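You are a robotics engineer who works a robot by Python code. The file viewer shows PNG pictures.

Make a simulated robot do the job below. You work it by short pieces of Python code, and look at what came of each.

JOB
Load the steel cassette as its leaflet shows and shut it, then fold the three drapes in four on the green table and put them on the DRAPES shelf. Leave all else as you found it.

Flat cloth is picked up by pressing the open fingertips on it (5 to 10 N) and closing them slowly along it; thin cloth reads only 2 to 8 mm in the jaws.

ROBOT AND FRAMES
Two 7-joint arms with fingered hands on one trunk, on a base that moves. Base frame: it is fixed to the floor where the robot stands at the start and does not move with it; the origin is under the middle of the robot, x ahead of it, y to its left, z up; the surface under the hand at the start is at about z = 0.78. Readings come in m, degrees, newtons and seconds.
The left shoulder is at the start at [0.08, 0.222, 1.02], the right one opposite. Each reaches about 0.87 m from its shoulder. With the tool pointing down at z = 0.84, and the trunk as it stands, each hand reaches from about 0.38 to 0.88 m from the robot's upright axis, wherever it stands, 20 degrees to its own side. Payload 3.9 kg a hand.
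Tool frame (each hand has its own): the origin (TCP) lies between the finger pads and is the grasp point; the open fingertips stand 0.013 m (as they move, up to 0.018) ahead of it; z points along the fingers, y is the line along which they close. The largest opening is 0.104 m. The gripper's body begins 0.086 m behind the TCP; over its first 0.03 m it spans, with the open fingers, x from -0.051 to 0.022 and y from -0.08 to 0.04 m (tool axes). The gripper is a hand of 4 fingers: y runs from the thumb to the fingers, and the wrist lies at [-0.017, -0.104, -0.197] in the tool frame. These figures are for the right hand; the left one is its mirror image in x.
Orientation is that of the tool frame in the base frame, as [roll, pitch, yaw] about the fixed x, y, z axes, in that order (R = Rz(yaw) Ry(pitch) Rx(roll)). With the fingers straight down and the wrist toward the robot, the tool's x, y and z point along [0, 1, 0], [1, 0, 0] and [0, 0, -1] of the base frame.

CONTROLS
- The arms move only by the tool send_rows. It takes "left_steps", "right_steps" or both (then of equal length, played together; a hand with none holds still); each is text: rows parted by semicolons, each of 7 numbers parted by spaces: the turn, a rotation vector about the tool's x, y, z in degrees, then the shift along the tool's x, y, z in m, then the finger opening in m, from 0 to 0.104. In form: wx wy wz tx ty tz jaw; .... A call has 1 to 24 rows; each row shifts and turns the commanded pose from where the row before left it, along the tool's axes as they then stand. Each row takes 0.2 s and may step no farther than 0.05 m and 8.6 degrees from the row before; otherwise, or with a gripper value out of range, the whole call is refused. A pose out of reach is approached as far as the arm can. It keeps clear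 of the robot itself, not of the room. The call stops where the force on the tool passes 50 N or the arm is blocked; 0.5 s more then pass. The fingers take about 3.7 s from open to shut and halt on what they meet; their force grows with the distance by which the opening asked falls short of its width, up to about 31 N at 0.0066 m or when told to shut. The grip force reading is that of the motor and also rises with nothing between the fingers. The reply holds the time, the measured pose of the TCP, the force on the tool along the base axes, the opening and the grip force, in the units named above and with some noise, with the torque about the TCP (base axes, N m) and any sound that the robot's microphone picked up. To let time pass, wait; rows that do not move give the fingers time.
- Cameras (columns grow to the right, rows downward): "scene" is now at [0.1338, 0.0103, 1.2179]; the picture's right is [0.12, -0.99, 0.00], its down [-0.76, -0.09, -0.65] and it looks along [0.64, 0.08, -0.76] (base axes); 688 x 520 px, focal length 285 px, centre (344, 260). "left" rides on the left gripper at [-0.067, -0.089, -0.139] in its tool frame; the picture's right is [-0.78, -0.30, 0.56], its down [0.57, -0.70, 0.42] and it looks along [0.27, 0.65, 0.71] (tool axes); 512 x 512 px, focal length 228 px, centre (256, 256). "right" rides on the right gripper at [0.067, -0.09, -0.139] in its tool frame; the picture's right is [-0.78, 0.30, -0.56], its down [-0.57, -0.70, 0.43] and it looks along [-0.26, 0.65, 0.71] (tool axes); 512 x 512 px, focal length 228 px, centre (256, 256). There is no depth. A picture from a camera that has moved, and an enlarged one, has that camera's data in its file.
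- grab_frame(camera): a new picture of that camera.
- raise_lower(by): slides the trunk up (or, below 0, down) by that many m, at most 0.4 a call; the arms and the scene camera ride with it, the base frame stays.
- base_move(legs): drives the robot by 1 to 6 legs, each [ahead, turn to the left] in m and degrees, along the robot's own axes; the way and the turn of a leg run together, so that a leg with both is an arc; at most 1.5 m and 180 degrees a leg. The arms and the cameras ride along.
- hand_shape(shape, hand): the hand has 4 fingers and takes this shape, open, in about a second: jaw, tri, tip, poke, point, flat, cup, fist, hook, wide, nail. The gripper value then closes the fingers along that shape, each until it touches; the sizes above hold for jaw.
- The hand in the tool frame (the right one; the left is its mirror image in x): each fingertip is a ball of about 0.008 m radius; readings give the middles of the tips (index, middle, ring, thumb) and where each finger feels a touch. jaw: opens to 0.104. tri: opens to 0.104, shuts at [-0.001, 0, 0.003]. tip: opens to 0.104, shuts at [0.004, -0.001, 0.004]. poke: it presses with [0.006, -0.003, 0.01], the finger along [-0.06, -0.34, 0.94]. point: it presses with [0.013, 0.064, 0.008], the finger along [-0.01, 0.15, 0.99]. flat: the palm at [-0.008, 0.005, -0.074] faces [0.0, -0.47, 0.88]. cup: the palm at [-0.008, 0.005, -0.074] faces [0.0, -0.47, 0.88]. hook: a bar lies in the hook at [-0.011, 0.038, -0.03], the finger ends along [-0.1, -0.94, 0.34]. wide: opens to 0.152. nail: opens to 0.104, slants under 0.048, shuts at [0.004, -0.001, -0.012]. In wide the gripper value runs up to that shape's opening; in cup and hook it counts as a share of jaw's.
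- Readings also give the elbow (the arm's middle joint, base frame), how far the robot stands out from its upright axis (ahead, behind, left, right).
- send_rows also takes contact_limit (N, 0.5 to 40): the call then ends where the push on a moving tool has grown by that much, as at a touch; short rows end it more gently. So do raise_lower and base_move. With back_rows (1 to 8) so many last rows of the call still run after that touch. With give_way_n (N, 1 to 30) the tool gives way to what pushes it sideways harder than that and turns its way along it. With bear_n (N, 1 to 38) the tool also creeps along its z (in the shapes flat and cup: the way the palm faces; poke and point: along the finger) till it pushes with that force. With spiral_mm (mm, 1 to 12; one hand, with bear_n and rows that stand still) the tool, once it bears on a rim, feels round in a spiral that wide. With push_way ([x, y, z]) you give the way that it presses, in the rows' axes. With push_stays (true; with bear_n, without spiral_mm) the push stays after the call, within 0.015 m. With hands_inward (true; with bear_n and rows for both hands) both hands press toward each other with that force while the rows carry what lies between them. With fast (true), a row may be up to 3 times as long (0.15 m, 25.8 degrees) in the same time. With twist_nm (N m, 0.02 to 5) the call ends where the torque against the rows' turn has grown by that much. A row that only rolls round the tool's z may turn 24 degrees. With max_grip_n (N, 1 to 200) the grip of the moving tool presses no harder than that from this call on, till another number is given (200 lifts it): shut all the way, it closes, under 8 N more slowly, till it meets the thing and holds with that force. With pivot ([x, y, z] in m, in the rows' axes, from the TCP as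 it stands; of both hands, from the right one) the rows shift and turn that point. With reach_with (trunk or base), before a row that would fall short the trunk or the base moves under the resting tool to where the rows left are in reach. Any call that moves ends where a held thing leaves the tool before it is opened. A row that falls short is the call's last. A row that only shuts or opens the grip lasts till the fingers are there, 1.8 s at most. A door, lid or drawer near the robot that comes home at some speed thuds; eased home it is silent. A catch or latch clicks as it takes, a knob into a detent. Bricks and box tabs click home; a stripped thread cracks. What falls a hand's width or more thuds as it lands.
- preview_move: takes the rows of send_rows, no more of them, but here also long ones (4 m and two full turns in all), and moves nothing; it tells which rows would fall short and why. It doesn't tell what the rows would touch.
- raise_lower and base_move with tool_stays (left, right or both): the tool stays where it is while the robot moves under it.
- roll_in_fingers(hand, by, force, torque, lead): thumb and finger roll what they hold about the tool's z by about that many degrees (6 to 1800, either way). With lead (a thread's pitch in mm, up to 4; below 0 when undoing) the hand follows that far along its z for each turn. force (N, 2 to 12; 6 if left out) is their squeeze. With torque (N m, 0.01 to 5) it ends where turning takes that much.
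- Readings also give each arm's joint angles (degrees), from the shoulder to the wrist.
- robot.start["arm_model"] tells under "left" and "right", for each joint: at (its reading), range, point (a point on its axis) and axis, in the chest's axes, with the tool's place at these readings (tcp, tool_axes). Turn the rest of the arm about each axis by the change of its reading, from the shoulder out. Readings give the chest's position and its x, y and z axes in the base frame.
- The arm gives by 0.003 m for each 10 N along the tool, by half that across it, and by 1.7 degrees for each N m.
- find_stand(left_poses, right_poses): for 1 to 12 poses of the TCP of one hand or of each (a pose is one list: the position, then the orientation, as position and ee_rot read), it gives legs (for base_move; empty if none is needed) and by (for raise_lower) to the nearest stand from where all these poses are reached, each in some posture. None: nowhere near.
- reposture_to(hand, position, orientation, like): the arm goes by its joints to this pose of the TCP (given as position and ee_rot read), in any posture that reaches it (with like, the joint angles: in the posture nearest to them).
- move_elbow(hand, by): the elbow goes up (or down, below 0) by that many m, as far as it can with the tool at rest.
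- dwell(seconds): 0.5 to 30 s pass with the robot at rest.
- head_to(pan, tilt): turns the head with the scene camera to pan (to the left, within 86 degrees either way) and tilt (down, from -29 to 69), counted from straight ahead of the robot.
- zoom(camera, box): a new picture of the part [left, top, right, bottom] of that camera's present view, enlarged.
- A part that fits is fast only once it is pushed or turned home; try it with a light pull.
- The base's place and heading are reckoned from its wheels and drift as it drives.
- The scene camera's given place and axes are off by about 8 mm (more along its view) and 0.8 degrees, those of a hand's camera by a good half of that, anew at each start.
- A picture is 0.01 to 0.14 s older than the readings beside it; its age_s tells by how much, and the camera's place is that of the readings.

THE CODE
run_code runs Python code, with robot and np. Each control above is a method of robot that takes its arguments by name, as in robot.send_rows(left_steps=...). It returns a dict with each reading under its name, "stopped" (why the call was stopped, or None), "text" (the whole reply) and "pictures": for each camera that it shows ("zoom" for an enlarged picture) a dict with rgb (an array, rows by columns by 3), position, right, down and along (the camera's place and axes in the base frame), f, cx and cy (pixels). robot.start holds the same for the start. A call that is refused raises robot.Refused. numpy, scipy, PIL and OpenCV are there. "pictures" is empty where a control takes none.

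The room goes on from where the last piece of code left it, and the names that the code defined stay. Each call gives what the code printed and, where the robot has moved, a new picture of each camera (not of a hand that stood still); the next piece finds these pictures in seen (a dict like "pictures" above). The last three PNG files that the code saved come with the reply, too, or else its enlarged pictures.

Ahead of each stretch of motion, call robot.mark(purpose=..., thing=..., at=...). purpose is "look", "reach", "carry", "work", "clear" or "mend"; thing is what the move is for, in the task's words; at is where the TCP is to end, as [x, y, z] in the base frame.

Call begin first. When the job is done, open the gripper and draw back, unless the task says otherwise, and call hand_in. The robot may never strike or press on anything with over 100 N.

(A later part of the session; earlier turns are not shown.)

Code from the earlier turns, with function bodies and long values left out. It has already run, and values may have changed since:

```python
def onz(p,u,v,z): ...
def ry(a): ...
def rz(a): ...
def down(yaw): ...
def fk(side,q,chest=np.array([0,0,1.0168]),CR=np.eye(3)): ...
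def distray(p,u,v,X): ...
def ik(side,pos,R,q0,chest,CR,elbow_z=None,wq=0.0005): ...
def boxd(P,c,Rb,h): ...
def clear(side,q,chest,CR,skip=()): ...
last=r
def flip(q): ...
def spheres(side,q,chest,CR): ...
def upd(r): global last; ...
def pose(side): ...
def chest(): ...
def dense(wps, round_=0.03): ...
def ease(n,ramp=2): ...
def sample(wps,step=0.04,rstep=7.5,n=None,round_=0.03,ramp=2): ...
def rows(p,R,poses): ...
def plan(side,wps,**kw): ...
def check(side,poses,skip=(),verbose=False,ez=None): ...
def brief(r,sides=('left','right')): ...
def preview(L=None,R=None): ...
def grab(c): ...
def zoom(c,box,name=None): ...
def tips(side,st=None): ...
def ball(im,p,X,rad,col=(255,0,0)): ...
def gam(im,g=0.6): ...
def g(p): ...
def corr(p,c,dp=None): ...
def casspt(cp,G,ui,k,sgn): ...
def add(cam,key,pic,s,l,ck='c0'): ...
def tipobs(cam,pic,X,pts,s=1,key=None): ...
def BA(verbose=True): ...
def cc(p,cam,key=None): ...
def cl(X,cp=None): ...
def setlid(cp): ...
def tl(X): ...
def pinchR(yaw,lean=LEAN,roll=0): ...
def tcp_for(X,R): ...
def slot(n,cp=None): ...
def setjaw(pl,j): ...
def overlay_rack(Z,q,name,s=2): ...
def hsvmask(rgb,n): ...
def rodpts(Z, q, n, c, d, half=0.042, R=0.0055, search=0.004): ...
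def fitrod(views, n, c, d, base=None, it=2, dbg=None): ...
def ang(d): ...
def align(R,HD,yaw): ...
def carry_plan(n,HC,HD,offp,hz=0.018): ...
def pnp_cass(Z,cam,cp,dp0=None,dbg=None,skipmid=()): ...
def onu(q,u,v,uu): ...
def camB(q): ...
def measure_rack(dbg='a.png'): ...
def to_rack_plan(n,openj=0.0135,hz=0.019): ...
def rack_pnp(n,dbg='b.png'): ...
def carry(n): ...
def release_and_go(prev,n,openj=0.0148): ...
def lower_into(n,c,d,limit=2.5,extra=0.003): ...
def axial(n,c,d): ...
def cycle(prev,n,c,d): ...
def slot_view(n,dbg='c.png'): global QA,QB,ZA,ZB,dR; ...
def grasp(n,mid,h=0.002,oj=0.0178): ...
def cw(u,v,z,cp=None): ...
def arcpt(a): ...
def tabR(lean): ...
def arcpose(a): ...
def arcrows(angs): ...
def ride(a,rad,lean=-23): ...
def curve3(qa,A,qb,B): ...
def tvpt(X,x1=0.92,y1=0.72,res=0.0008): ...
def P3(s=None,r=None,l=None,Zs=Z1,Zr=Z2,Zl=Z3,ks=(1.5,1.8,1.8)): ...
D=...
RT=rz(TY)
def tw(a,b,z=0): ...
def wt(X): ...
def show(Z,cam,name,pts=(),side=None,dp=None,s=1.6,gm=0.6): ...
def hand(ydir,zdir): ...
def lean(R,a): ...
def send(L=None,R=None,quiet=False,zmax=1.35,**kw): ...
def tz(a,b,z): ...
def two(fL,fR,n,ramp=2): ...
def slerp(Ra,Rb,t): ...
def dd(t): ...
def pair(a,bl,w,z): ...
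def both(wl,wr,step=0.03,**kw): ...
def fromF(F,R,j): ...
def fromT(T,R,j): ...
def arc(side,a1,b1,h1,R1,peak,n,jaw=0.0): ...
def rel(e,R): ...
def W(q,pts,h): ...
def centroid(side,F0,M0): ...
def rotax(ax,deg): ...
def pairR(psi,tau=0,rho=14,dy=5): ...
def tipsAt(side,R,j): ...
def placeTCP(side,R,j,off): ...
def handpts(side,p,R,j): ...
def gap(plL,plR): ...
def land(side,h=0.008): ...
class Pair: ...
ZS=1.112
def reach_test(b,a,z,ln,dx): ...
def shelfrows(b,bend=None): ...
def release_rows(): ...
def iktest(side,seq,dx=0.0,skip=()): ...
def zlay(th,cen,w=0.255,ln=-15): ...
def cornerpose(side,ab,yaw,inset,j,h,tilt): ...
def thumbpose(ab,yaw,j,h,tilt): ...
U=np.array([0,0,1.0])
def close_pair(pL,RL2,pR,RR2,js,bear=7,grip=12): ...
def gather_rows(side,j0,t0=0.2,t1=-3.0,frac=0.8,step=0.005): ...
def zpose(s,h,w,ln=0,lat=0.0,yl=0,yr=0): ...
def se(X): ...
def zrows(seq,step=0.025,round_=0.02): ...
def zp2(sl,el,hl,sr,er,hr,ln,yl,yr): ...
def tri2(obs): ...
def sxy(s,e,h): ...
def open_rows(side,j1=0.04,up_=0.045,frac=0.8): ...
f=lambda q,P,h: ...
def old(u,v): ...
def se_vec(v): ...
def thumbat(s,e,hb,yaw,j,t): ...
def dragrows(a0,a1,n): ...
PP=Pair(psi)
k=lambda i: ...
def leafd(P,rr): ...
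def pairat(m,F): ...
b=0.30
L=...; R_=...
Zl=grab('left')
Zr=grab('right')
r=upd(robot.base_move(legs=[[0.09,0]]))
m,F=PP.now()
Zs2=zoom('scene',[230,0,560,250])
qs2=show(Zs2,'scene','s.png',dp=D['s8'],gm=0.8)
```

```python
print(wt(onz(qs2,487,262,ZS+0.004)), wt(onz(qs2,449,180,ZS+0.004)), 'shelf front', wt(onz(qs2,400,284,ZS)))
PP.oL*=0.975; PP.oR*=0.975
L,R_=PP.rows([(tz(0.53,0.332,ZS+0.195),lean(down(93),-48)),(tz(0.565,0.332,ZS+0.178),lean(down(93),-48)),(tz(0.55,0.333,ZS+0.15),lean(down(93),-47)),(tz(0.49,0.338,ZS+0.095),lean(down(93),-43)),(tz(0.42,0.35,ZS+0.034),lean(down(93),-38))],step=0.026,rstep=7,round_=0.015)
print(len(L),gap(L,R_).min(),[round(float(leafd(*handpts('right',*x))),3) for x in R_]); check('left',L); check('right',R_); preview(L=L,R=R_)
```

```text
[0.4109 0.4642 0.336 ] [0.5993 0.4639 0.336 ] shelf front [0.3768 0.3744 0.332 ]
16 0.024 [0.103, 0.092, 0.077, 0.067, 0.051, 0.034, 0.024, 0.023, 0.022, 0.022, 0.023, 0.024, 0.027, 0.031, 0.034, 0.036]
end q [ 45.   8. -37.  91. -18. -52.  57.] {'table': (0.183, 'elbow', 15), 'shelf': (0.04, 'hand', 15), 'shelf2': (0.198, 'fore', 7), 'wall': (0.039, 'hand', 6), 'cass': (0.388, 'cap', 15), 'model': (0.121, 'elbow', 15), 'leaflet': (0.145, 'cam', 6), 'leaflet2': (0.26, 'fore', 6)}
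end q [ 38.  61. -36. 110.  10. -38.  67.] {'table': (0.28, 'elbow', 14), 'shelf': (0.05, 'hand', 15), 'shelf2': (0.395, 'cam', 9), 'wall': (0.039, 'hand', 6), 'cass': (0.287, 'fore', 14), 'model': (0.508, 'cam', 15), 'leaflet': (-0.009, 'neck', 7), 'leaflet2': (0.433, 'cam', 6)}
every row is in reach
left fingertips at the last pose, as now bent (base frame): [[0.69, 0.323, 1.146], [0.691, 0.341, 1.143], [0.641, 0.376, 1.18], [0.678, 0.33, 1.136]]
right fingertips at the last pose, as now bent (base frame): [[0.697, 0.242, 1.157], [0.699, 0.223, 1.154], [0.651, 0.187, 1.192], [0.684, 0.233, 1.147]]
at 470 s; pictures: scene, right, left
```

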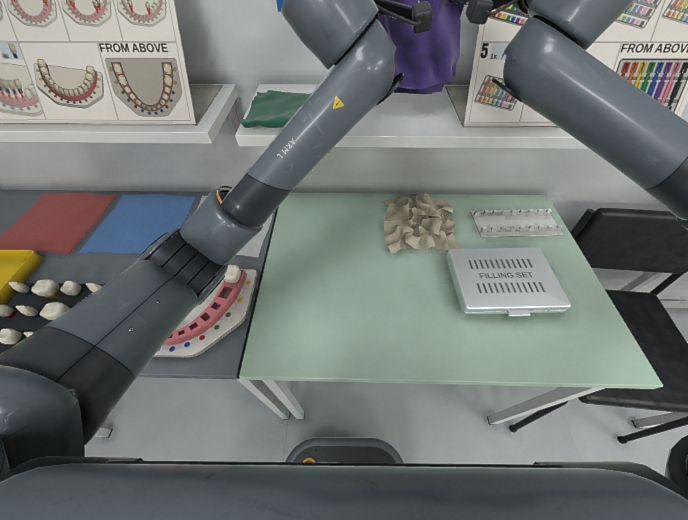

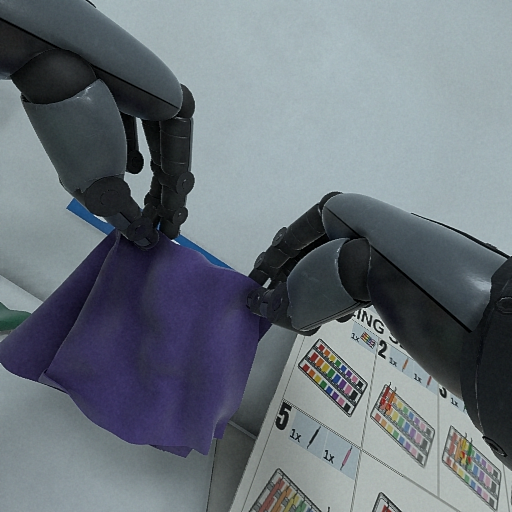

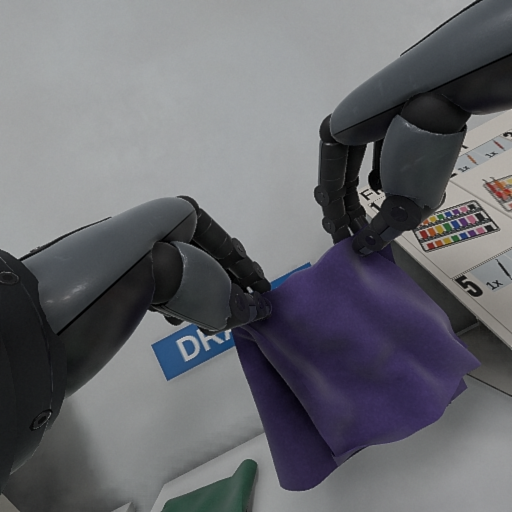

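```python
ch,CR=chest(); q=np.array(last['right_joint angles'],float); ds=[]
for p,R,j in R_:
    q,e,a=ik('right',p,R,q,ch,CR)
    ds.append(min(leafd(np.atleast_2d(P),np.broadcast_to(rr,len(np.atleast_2d(P)))) for nm,P,rr in spheres('right',q,ch,CR)))
print(np.round(ds,3))
if min(ds)>0.012:
    r=send(L=L,R=R_)
    Zl=grab('left'); ql=show(Zl,'left','l.png',gm=0.5)
    Zr=grab('right'); qr=show(Zr,'right','r.png',gm=0.5)
    Zs=zoom('scene',[300,20,520,190]); qs=show(Zs,'scene','s.png',dp=D['s8'],gm=0.6)
```

```text
[0.113 0.099 0.078 0.059 0.043 0.03  0.025 0.024 0.023 0.022 0.022 0.022
 0.022 0.024 0.026 0.027]
t=473.5 stop=None
 left p=[0.6819, 0.3309, 1.1425] rot=[134.5, 8.2, 79.1] F=[-0.8, -0.4, 0.6] M=[0.09, -0.02, 0.09] open=0.0 grip=14.1 q=[49.5, 15.9, -43.6, 91.4, -14.9, -53.6, 66.2] elbow=[0.275, 0.6331, 1.0511]
 right p=[0.6875, 0.2316, 1.1513] rot=[136.6, -4.8, 105.4] F=[0.3, 1.1, -0.4] M=[-0.01, -0.04, -0.16] open=0.0049 grip=13.7 q=[38.0, 60.3, -35.9, 110.2, 10.1, -38.7, 66.5] elbow=[0.2351, -0.0619, 1.1211]
  | left joints allow a turn about the tool's z of: [70.0, -40.0]
  | right joints allow a turn about the tool's z of: [30.0, -40.0]
at 473 s; pictures: scene, right, left, l.png, r.png, s.png
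```

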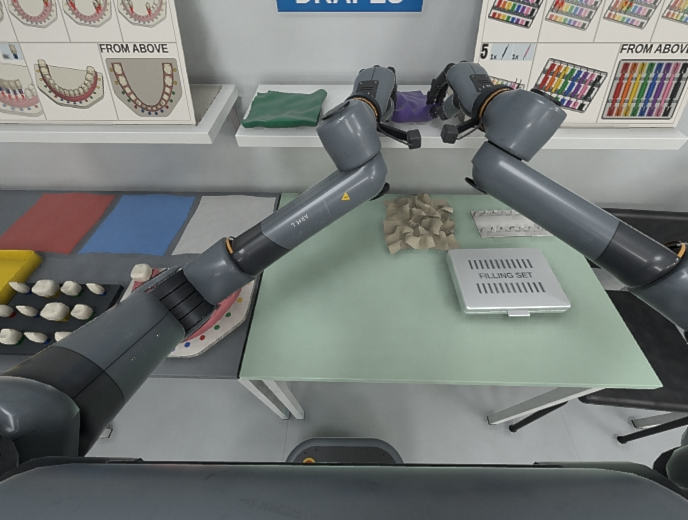

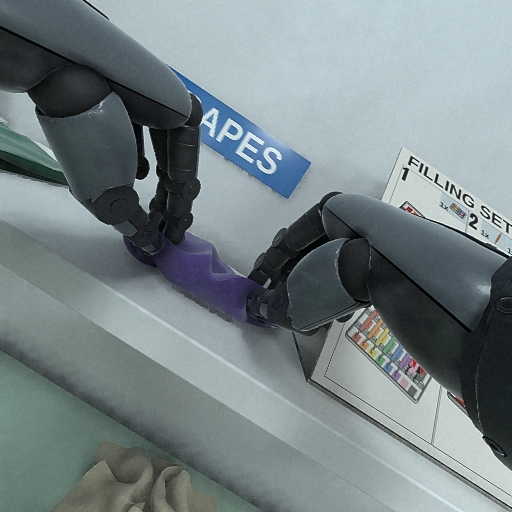

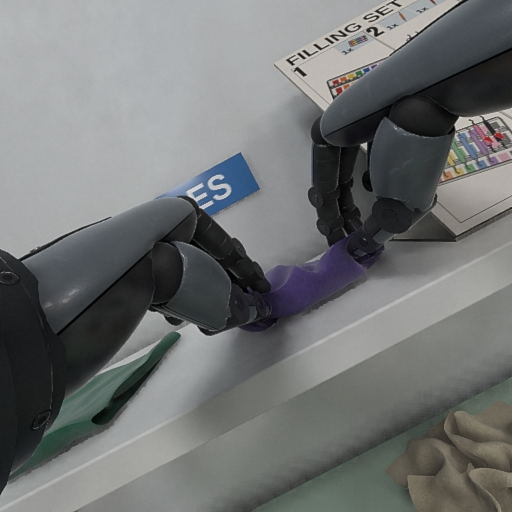

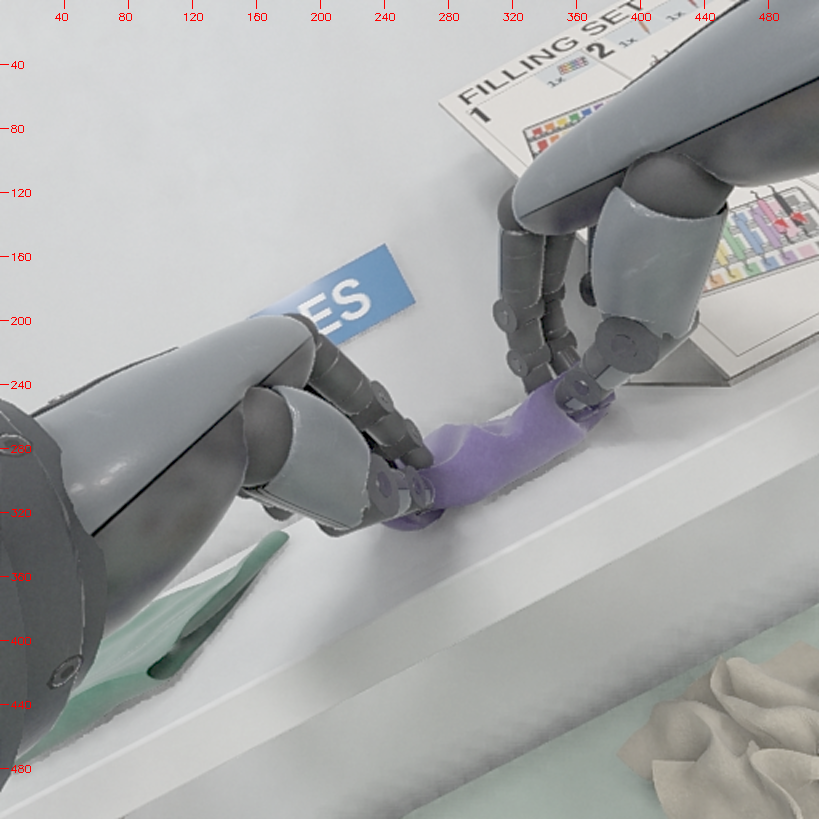

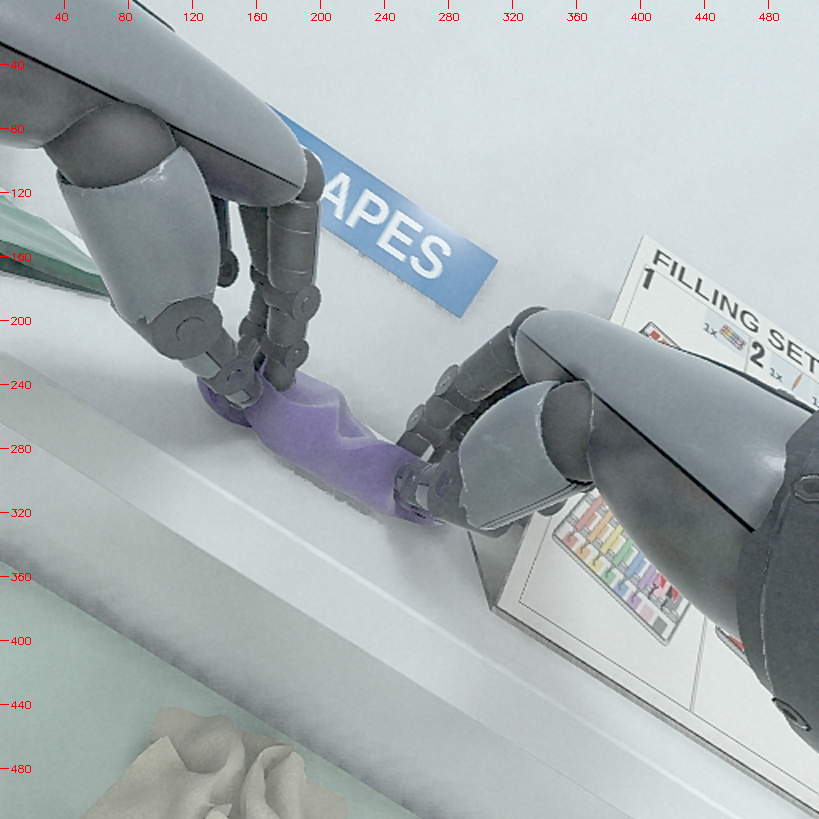

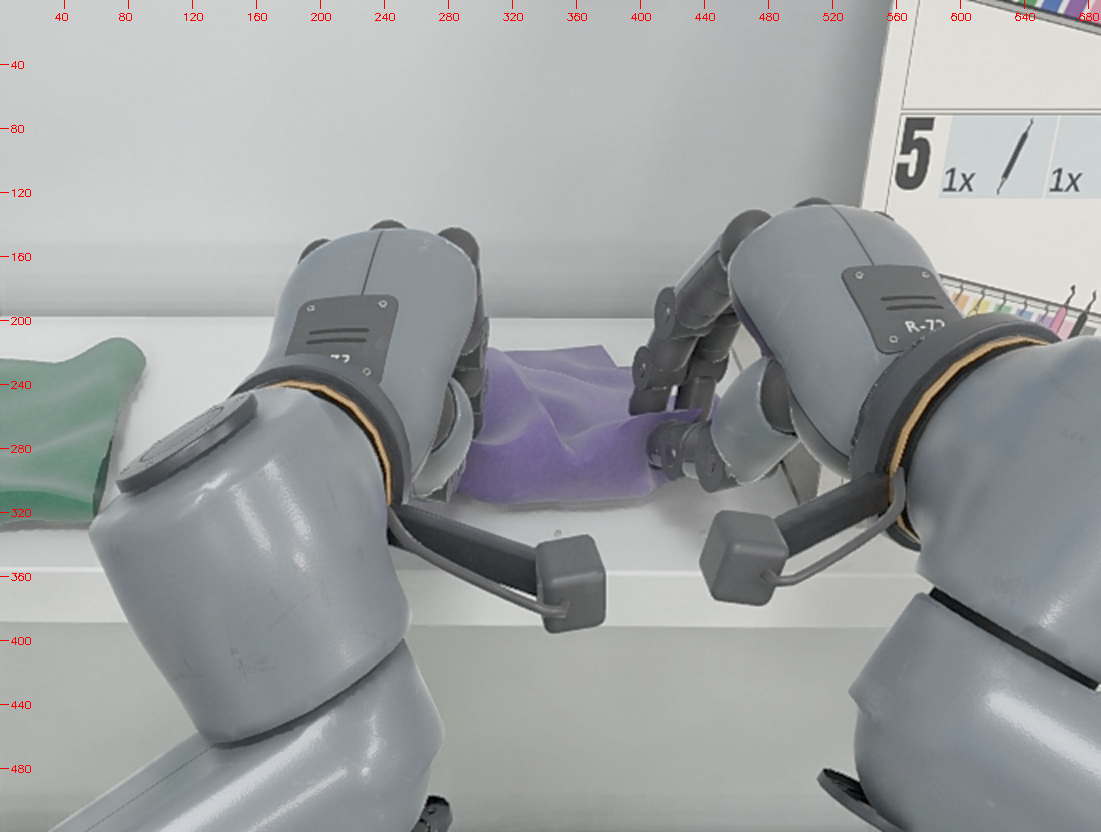

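```python
Ws=lambda q,P,h:[wt(onz(q,*uv,ZS+h)).round(3).tolist()[:2] for uv in P]
print(Ws(qs,[(376,215),(395,230),(305,218),(290,305),(400,312),(90,228),(65,322)],0.012))
L,R_=PP.rows([(tz(0.412,0.372,ZS+0.027),lean(down(93),-38))],step=0.007)
def armleaf(R_):
    ch,CR=chest(); q=np.array(last['right_joint angles'],float); ds=[]
    for p,R,j in R_:
        q,e,a=ik('right',p,R,q,ch,CR)
        ds.append(min(leafd(np.atleast_2d(P),np.broadcast_to(rr,len(np.atleast_2d(P)))) for nm,P,rr in spheres('right',q,ch,CR)))
    return np.round(ds,3)
print(armleaf(R_),[round(float(leafd(*handpts('right',*x))),3) for x in R_]); check('left',L)
if armleaf(R_).min()>0.012:
    r=send(L=L,R=R_)
    Zs=zoom('scene',[300,20,520,190]); qs=show(Zs,'scene','s.png',dp=D['s8'],gm=0.6)
```

```text
[[0.558, 0.395], [0.533, 0.405], [0.553, 0.34], [0.42, 0.317], [0.411, 0.389], [0.535, 0.177], [0.397, 0.168]]
[0.028 0.026 0.023 0.02  0.019 0.018] [0.038, 0.037, 0.034, 0.029, 0.026, 0.024]
end q [ 50.  13. -45.  89. -17. -54.  68.] {'table': (0.205, 'elbow', 2), 'shelf': (0.033, 'hand', 5), 'shelf2': (0.246, 'fore', 0), 'wall': (0.173, 'hand', 0), 'cass': (0.37, 'cap', 5), 'model': (0.14, 'elbow', 2), 'leaflet': (0.131, 'hand', 5), 'leaflet2': (0.311, 'fore', 0)}
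t=475.0 stop=None
 left p=[0.6765, 0.3094, 1.1352] rot=[134.7, 7.7, 78.6] F=[-0.9, -0.2, 0.8] M=[0.08, -0.04, 0.08] open=0.0 grip=13.2 q=[49.9, 13.4, -45.0, 89.6, -17.0, -54.0, 67.0] elbow=[0.2751, 0.6201, 1.0492]
 right p=[0.6837, 0.2098, 1.1426] rot=[136.6, -4.8, 105.9] F=[0.3, 1.1, -0.6] M=[-0.01, -0.06, -0.15] open=0.0049 grip=13.6 q=[34.3, 63.1, -33.8, 110.7, 10.9, -35.0, 66.3] elbow=[0.219, -0.074, 1.1221]
  | left joints allow a turn about the tool's z of: [70.0, -40.0]
  | right joints allow a turn about the tool's z of: [40.0, -40.0]
at 475 s; pictures: scene, right, left, s.png
```

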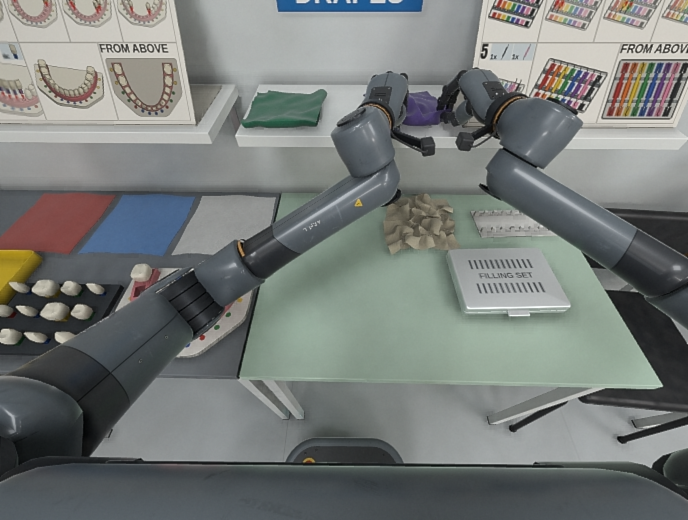

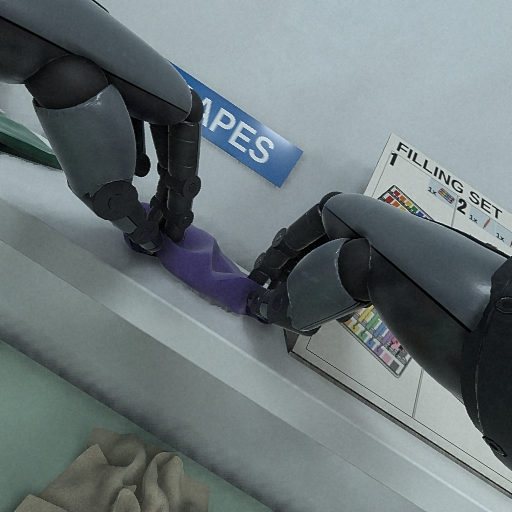

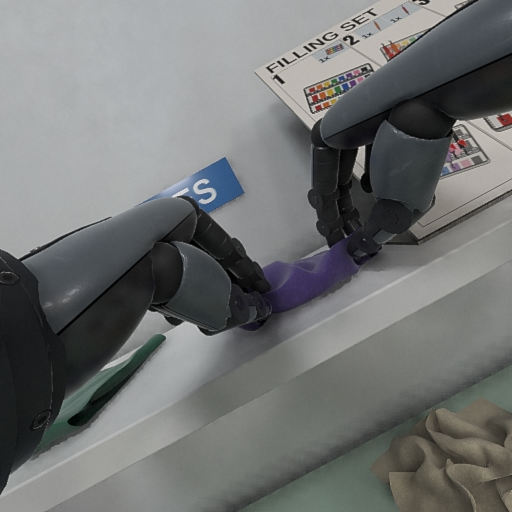

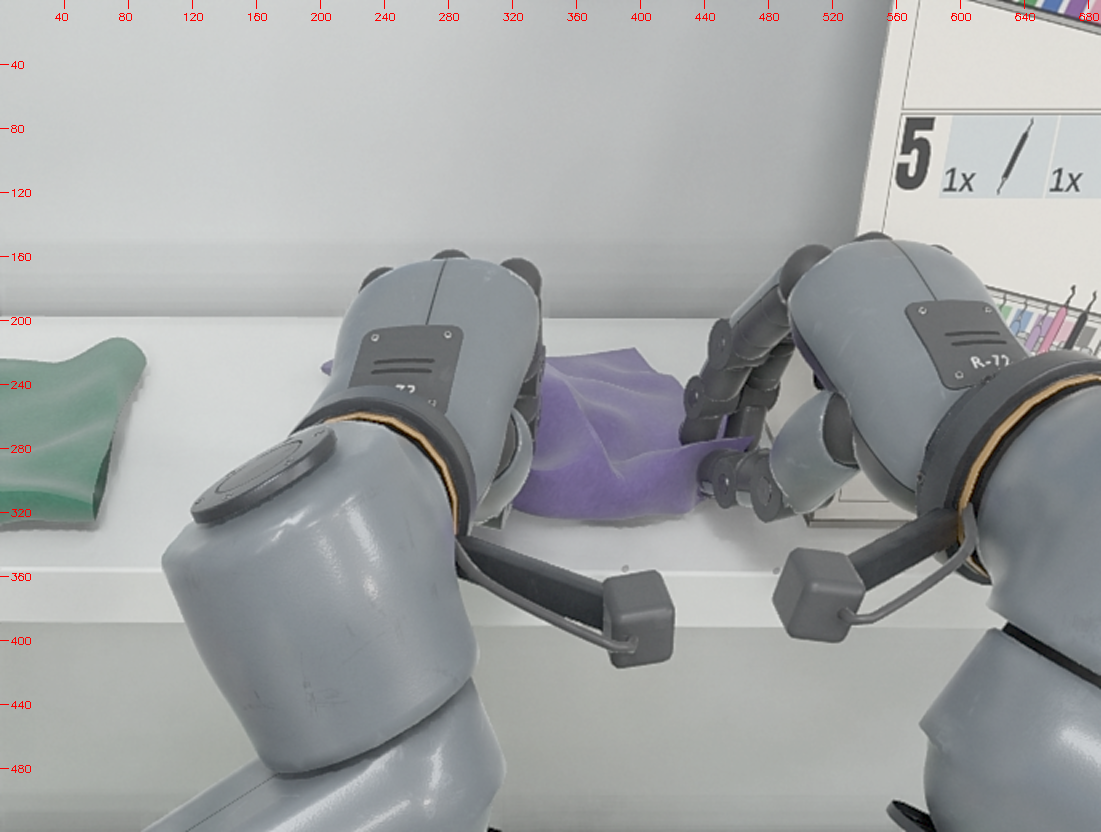

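```python
m,F=PP.now(); A=RT@np.array([1.0,0,0])
seq=[(-0.002,0.003,0.014),(-0.006,0.005,0.020),(-0.012,0.006,0.026),(-0.024,0.009,0.03),(-0.044,0.015,0.032),(-0.068,0.022,0.034),(-0.09,0.029,0.036)]
L=[(m+A*da+U*dz+F@PP.oL,F@PP.RL,j) for da,dz,j in seq]; R_=[(m+A*da+U*dz+F@PP.oR,F@PP.RR,j) for da,dz,j in seq]
print([round(float((lambda P,rr:(P[:,2]-rr).min())(*handpts('left',*x))-ZS),3) for x in L])
robot.mark(purpose='clear',thing='purple drape',at=[float(x) for x in R_[-1][0]])
r=send(L=L,R=R_)
Zl=grab('left'); ql=show(Zl,'left','l.png',gm=0.5)
Zr=grab('right'); qr=show(Zr,'right','r.png',gm=0.5)
Zs=zoom('scene',[300,20,520,190]); qs=show(Zs,'scene','s.png',dp=D['s8'],gm=0.6)
```

```text
[0.004, 0.003, 0.002, 0.004, 0.009, 0.015, 0.022]
t=477.3 stop=None
 left p=[0.5879, 0.3042, 1.1637] rot=[134.5, 7.9, 78.9] F=[-0.9, -0.2, 0.3] M=[0.09, -0.04, 0.08] open=0.0358 grip=0.1 q=[45.2, 14.1, -47.3, 108.6, -18.7, -69.0, 63.8] elbow=[0.2589, 0.628, 1.0301]
 right p=[0.5939, 0.2052, 1.1721] rot=[136.6, -5.2, 105.9] F=[0.4, 1.3, -0.5] M=[-0.02, -0.05, -0.18] open=0.0358 grip=0.1 q=[20.8, 76.0, -22.6, 130.4, 11.6, -40.6, 74.0] elbow=[0.1589, -0.1147, 1.154]
  | left joints allow a turn about the tool's z of: [270.0, -40.0]
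  | right joints allow a turn about the tool's z of: [40.0, -40.0]
at 477 s; pictures: scene, right, left, l.png, r.png, s.png
```

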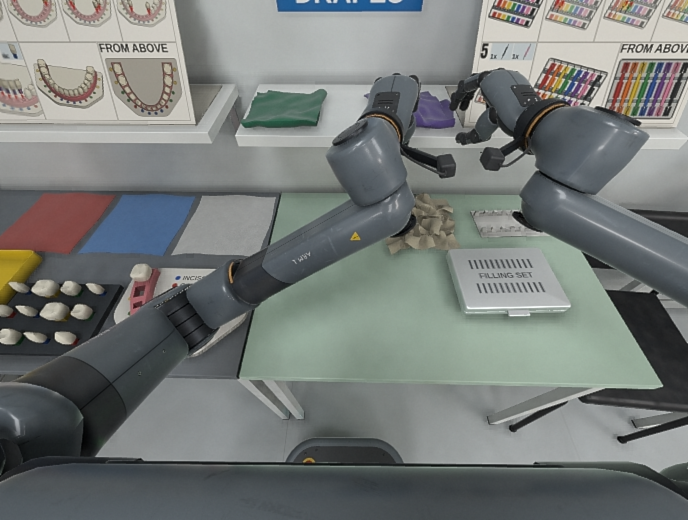

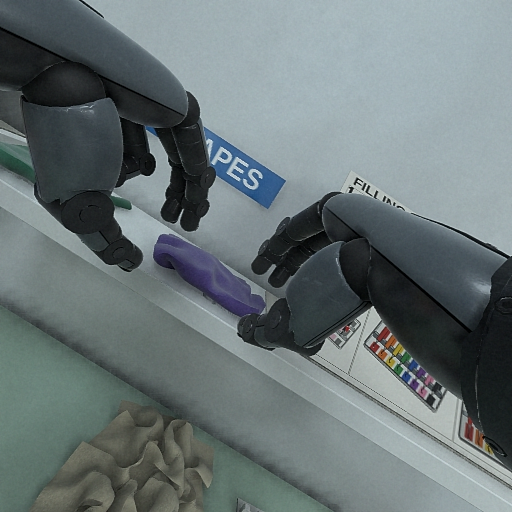

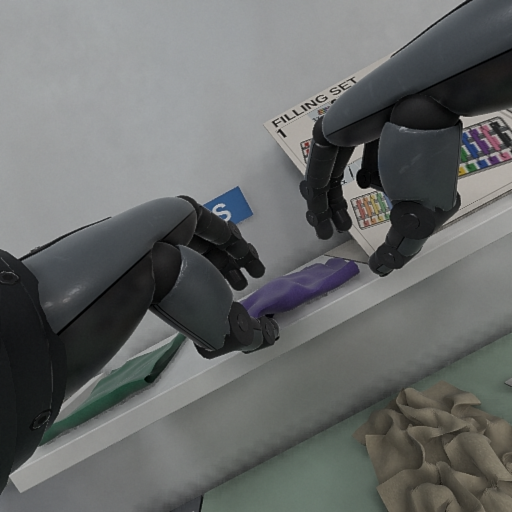

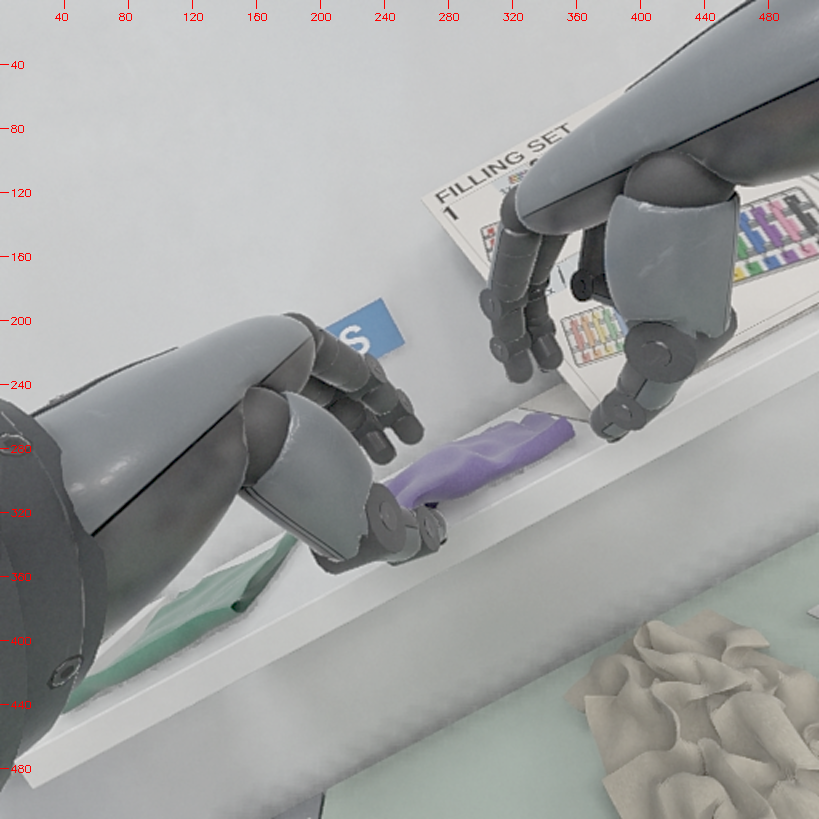

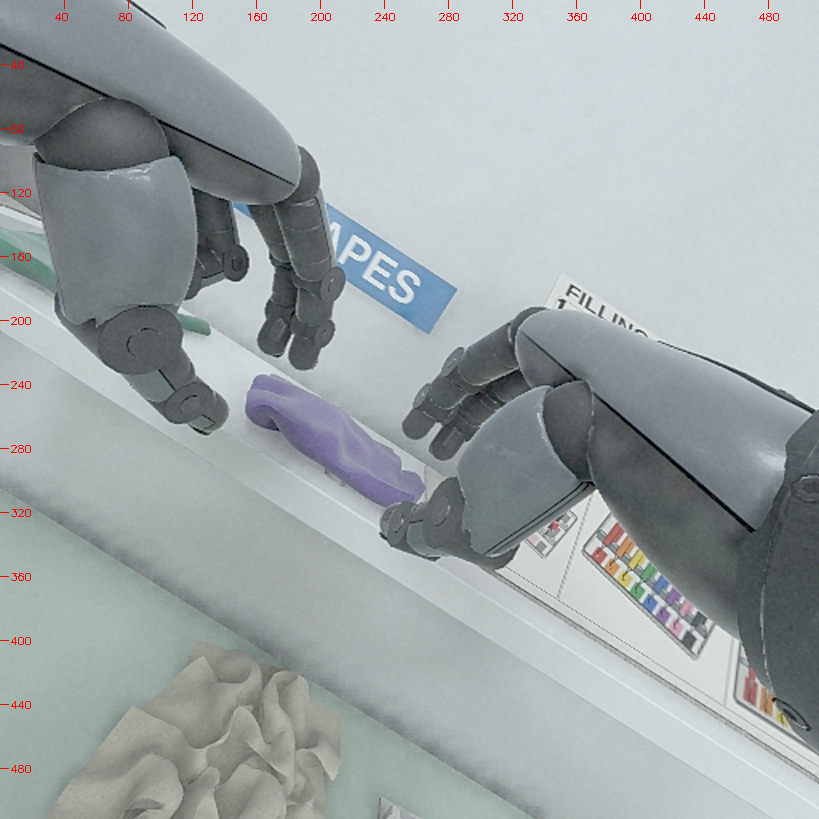

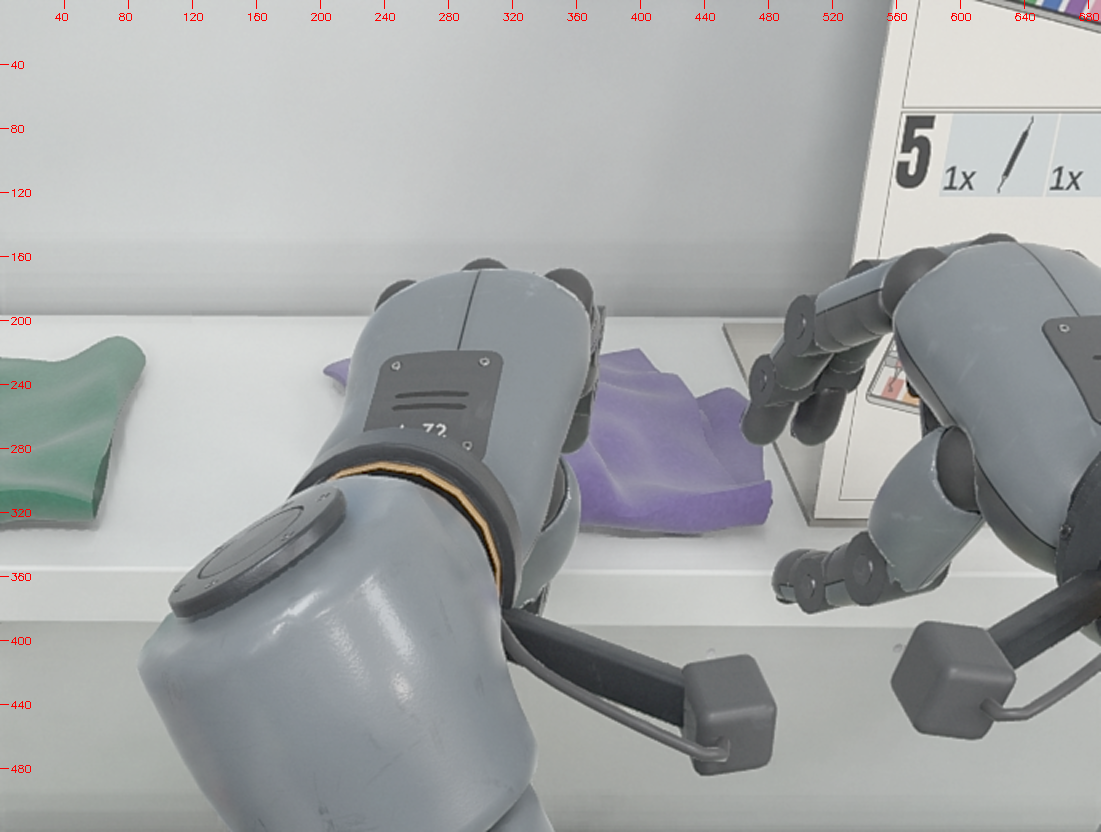

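```python
Zl=zoom('left',[340,360,512,512]); qlb=show(Zl,'left','l.png',gm=0.6)
Zr=zoom('right',[20,372,240,512]); qrb=show(Zr,'right','r.png',gm=0.6)
Zs=zoom('scene',[370,185,480,268]); qsb=show(Zs,'scene','s.png',dp=D['s8'],gm=0.8)
```

```text
at 477 s; pictures: l.png, r.png, s.png
```

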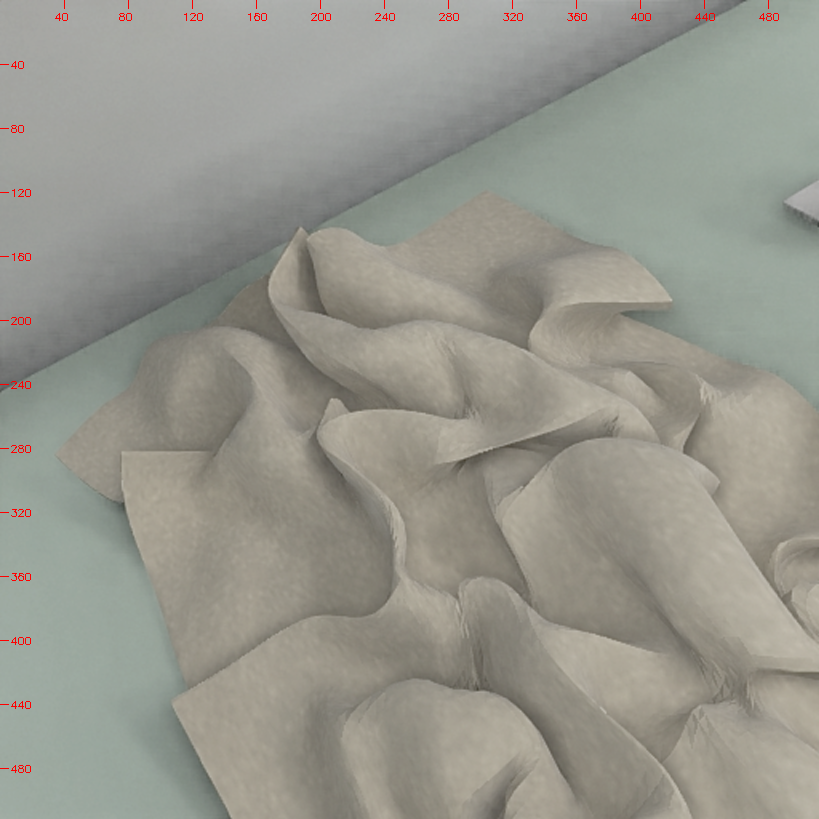

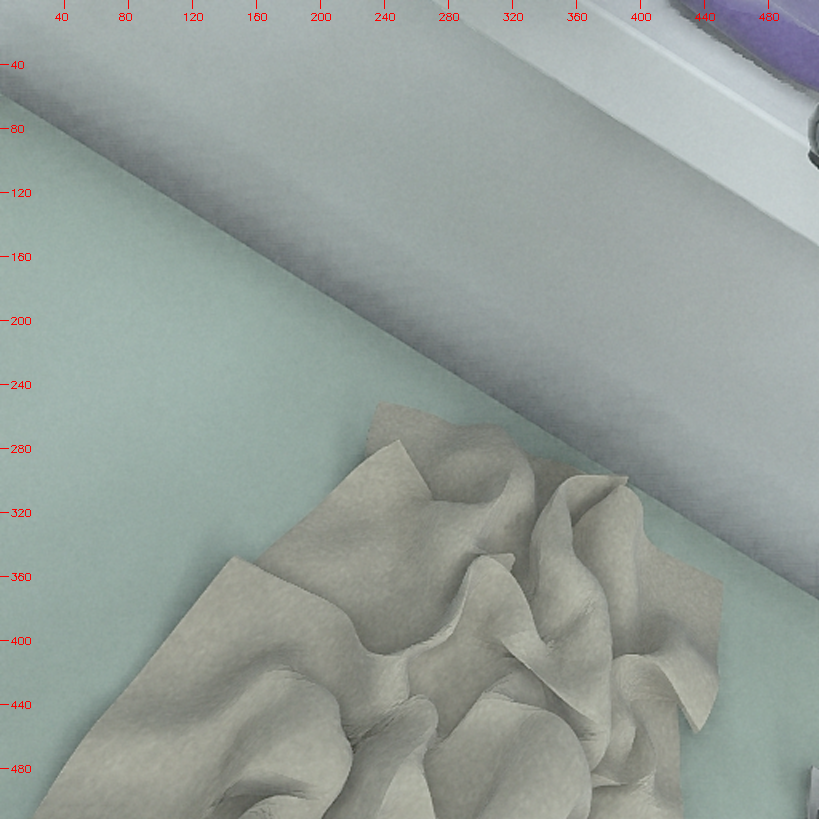

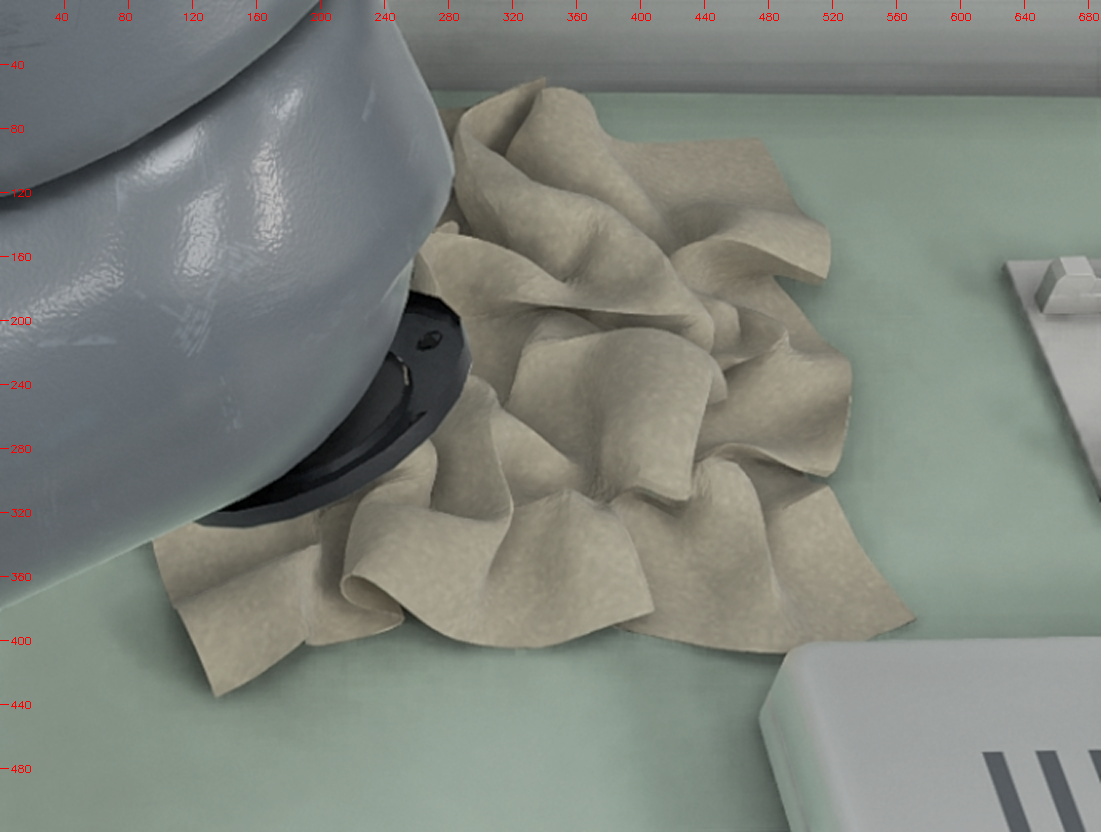

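```python
print('NL',W(qsb,[(134,435),(108,380),(190,402),(251,390),(197,340)],0.003))
print('NR',W(qsb,[(572,387),(520,305),(490,408),(390,395),(484,370)],0.002))
print('FR',W(qsb,[(474,88)],0.002),W(qlb,[(305,119)],0.002),W(qrb,[(452,362)],0.002),'FL',W(qlb,[(35,286)],0.002),W(qrb,[(236,250)],0.002))
print('cassette corner',W(qsb,[(500,402),(688,398)],0.034))
print(last['left_joint angles'],last['right_joint angles'],chest())
```

```text
NL [[0.336, 0.352], [0.369, 0.342], [0.356, 0.379], [0.363, 0.408], [0.394, 0.386]]
NR [[0.368, 0.556], [0.419, 0.543], [0.355, 0.516], [0.362, 0.472], [0.378, 0.518]]
FR [[0.574, 0.552]] [[0.568, 0.541]] [[0.584, 0.555]] FL [[0.555, 0.331]] [[0.567, 0.34]]
cassette corner [[0.332, 0.507], [0.336, 0.589]]
[45.2, 14.1, -47.3, 108.6, -18.7, -69.0, 63.8] [20.8, 76.0, -22.6, 130.4, 11.6, -40.6, 74.0] (array([-0.0284,  0.369 ,  1.2151]), array([[ 0.9983, -0.0588,  0.0009],
       [ 0.0588,  0.9983,  0.    ],
       [-0.0009,  0.    ,  1.    ]]))
at 477 s; pictures: none, as the robot has not moved
```

```python
j0=0.046
CL=np.array([0.336,0.352]); CR_=np.array([0.368,0.556])
hl=cornerpose('left',CL,62,0.012,j0,0.055,0.2); hr=cornerpose('right',CR_,147,0.013,j0,0.062,0.2)
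print(wt(hl[0]),wt(hr[0]))
pl,Rl=pose('left'); pr,Rr=pose('right')
wl=[(tz(0.285,0.315,1.12),slerp(Rl,hl[1],0.15),j0),(tw(0.28,0.33,0.17),slerp(Rl,hl[1],0.75),j0),(hl[0]+U*0.02-A*0.01,hl[1],j0),(hl[0],hl[1],j0)]
wr=[(tz(0.285,0.44,1.125),slerp(Rr,hr[1],0.15),j0),(tw(0.30,0.49,0.18),slerp(Rr,hr[1],0.75),j0),(hr[0]+U*0.012-A*0.012,hr[1],j0),(hr[0],hr[1],j0)]
plL,plR=both(wl,wr,step=0.035,rstep=7)
print(len(plL),gap(plL,plR).min()); check('left',plL); check('right',plR); preview(L=plL,R=plR)
```

```text
[0.3737 0.3747 0.055 ] [0.3945 0.5196 0.062 ]
14 0.031
end q [ 58.  -2. -57.  49.  30. -51.  31.] {'table': (0.069, 'hand', 13), 'shelf': (0.05, 'wrist', 12), 'shelf2': (0.277, 'fore', 11), 'wall': (0.176, 'hand', 13), 'cass': (0.121, 'hand', 13), 'model': (0.103, 'elbow', 4), 'leaflet': (0.155, 'hand', 10), 'leaflet2': (0.348, 'fore', 10)}
end q [ 51.  52. -52.  62. 101. -54. -49.] {'table': (0.076, 'hand', 13), 'shelf': (0.005, 'wrist', 12), 'shelf2': (0.456, 'hand', 0), 'wall': (0.157, 'hand', 13), 'cass': (0.075, 'hand', 12), 'model': (0.506, 'hand', 8), 'leaflet': (0.048, 'wrist', 13), 'leaflet2': (0.519, 'hand', 0)}
every row is in reach
left fingertips at the last pose, as now bent (base frame): [[0.659, 0.235, 0.832], [0.669, 0.252, 0.832], [0.649, 0.284, 0.89], [0.617, 0.267, 0.833]]
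right fingertips at the last pose, as now bent (base frame): [[0.676, 0.136, 0.838], [0.692, 0.125, 0.838], [0.69, 0.087, 0.896], [0.654, 0.087, 0.839]]
at 477 s; pictures: scene
```

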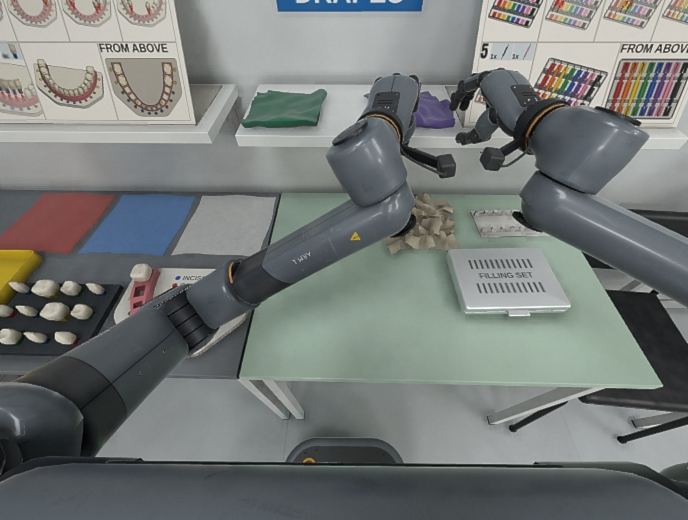

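```python
j0=0.042
hl=cornerpose('left',CL,60,0.012,j0,0.055,0.2); hr=cornerpose('right',CR_+np.array([-0.002,-0.002]),135,0.012,j0,0.058,0.2)
wl=[(tz(0.285,0.315,1.12),slerp(Rl,hl[1],0.15),j0),(tw(0.28,0.33,0.17),slerp(Rl,hl[1],0.75),j0),(hl[0]+U*0.02-A*0.01,hl[1],j0),(hl[0],hl[1],j0)]
wr=[(tz(0.285,0.44,1.125),slerp(Rr,hr[1],0.15),j0),(tw(0.30,0.49,0.18),slerp(Rr,hr[1],0.7),j0),(hr[0]+U*0.012-A*0.02,slerp(Rr,hr[1],0.96),j0),(hr[0],hr[1],j0)]
plL,plR=both(wl,wr,step=0.035,rstep=7)
print(len(plL),gap(plL,plR).min()); a_=check('left',plL); b_=check('right',plR)
if b_['shelf'][0]>0.02:
    robot.mark(purpose='reach',thing='beige drape',at=[float(x) for x in hr[0]-U*0.04])
    r=send(L=plL,R=plR)
    Zl=zoom('left',[170,150,400,380]); ql=show(Zl,'left','l.png',gm=0.6,side='left',pts=land('left',0.002))
    Zr=zoom('right',[110,150,340,380]); qr=show(Zr,'right','r.png',gm=0.6,side='right',pts=land('right',0.002))
    Zs=zoom('scene',[230,70,480,260]); qs=show(Zs,'scene','s.png',dp=D['s8'],gm=0.7)
```

```text
14 0.031
end q [ 58.  -1. -57.  50.  32. -51.  29.] {'table': (0.069, 'hand', 13), 'shelf': (0.05, 'wrist', 12), 'shelf2': (0.275, 'fore', 11), 'wall': (0.179, 'hand', 13), 'cass': (0.119, 'hand', 13), 'model': (0.104, 'elbow', 3), 'leaflet': (0.156, 'hand', 10), 'leaflet2': (0.345, 'fore', 10)}
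end q [ 50.  56. -56.  69.  94. -45. -31.] {'table': (0.072, 'hand', 13), 'shelf': (0.019, 'wrist', 13), 'shelf2': (0.456, 'hand', 0), 'wall': (0.153, 'hand', 13), 'cass': (0.072, 'hand', 12), 'model': (0.511, 'hand', 8), 'leaflet': (0.062, 'wrist', 13), 'leaflet2': (0.519, 'hand', 0)}
at 477 s; pictures: none, as the robot has not moved
```

```python
hr2=(hr[0]-A*0.015-U*0.006,hr[1])
wr=[(tz(0.285,0.44,1.125),slerp(Rr,hr[1],0.15),j0),(tw(0.295,0.49,0.18),slerp(Rr,hr[1],0.7),j0),(hr2[0]+U*0.018-A*0.018,slerp(Rr,hr[1],0.96),j0),(hr2[0],hr[1],j0)]
plL,plR=both(wl,wr,step=0.035,rstep=7)
print(len(plL),gap(plL,plR).min()); b_=check('right',plR)
if b_['shelf'][0]>0.025:
    robot.mark(purpose='reach',thing='beige drape',at=[float(x) for x in hr[0]-U*0.04])
    r=send(L=plL,R=plR)
    Zl=zoom('left',[170,150,400,380]); ql=show(Zl,'left','l.png',gm=0.6,side='left',pts=land('left',0.002))
    Zr=zoom('right',[110,150,340,380]); qr=show(Zr,'right','r.png',gm=0.6,side='right',pts=land('right',0.002))
    Zs=zoom('scene',[230,70,480,260]); qs=show(Zs,'scene','s.png',dp=D['s8'],gm=0.7)
```

```text
14 0.031
end q [ 47.  58. -56.  74.  93. -43. -29.] {'table': (0.066, 'hand', 13), 'shelf': (0.034, 'wrist', 13), 'shelf2': (0.456, 'hand', 0), 'wall': (0.168, 'hand', 13), 'cass': (0.059, 'hand', 13), 'model': (0.511, 'hand', 8), 'leaflet': (0.078, 'hand', 0), 'leaflet2': (0.519, 'hand', 0)}
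t=480.7 stop=None
 left p=[0.6386, 0.2545, 0.8359] rot=[-180.0, 0.1, 59.9] F=[-0.8, 0.2, -0.3] M=[-0.05, -0.15, 0.04] open=0.0416 grip=0.0 q=[59.5, 1.1, -60.7, 51.8, 34.7, -49.6, 31.1] elbow=[0.2892, 0.545, 1.074]
 right p=[0.6574, 0.1022, 0.8323] rot=[-179.7, 0.1, 134.9] F=[0.0, 0.0, 0.2] M=[-0.02, 0.01, 0.0] open=0.0416 grip=0.0 q=[50.3, 59.9, -61.7, 73.9, 96.3, -40.6, -28.6] elbow=[0.2679, -0.0441, 1.143]
  | left joints allow a turn about the tool's z of: [30.0, -40.0]
  | right joints allow a turn about the tool's z of: [10.0, -40.0]
at 481 s; pictures: scene, right, left, l.png, r.png, s.png
```

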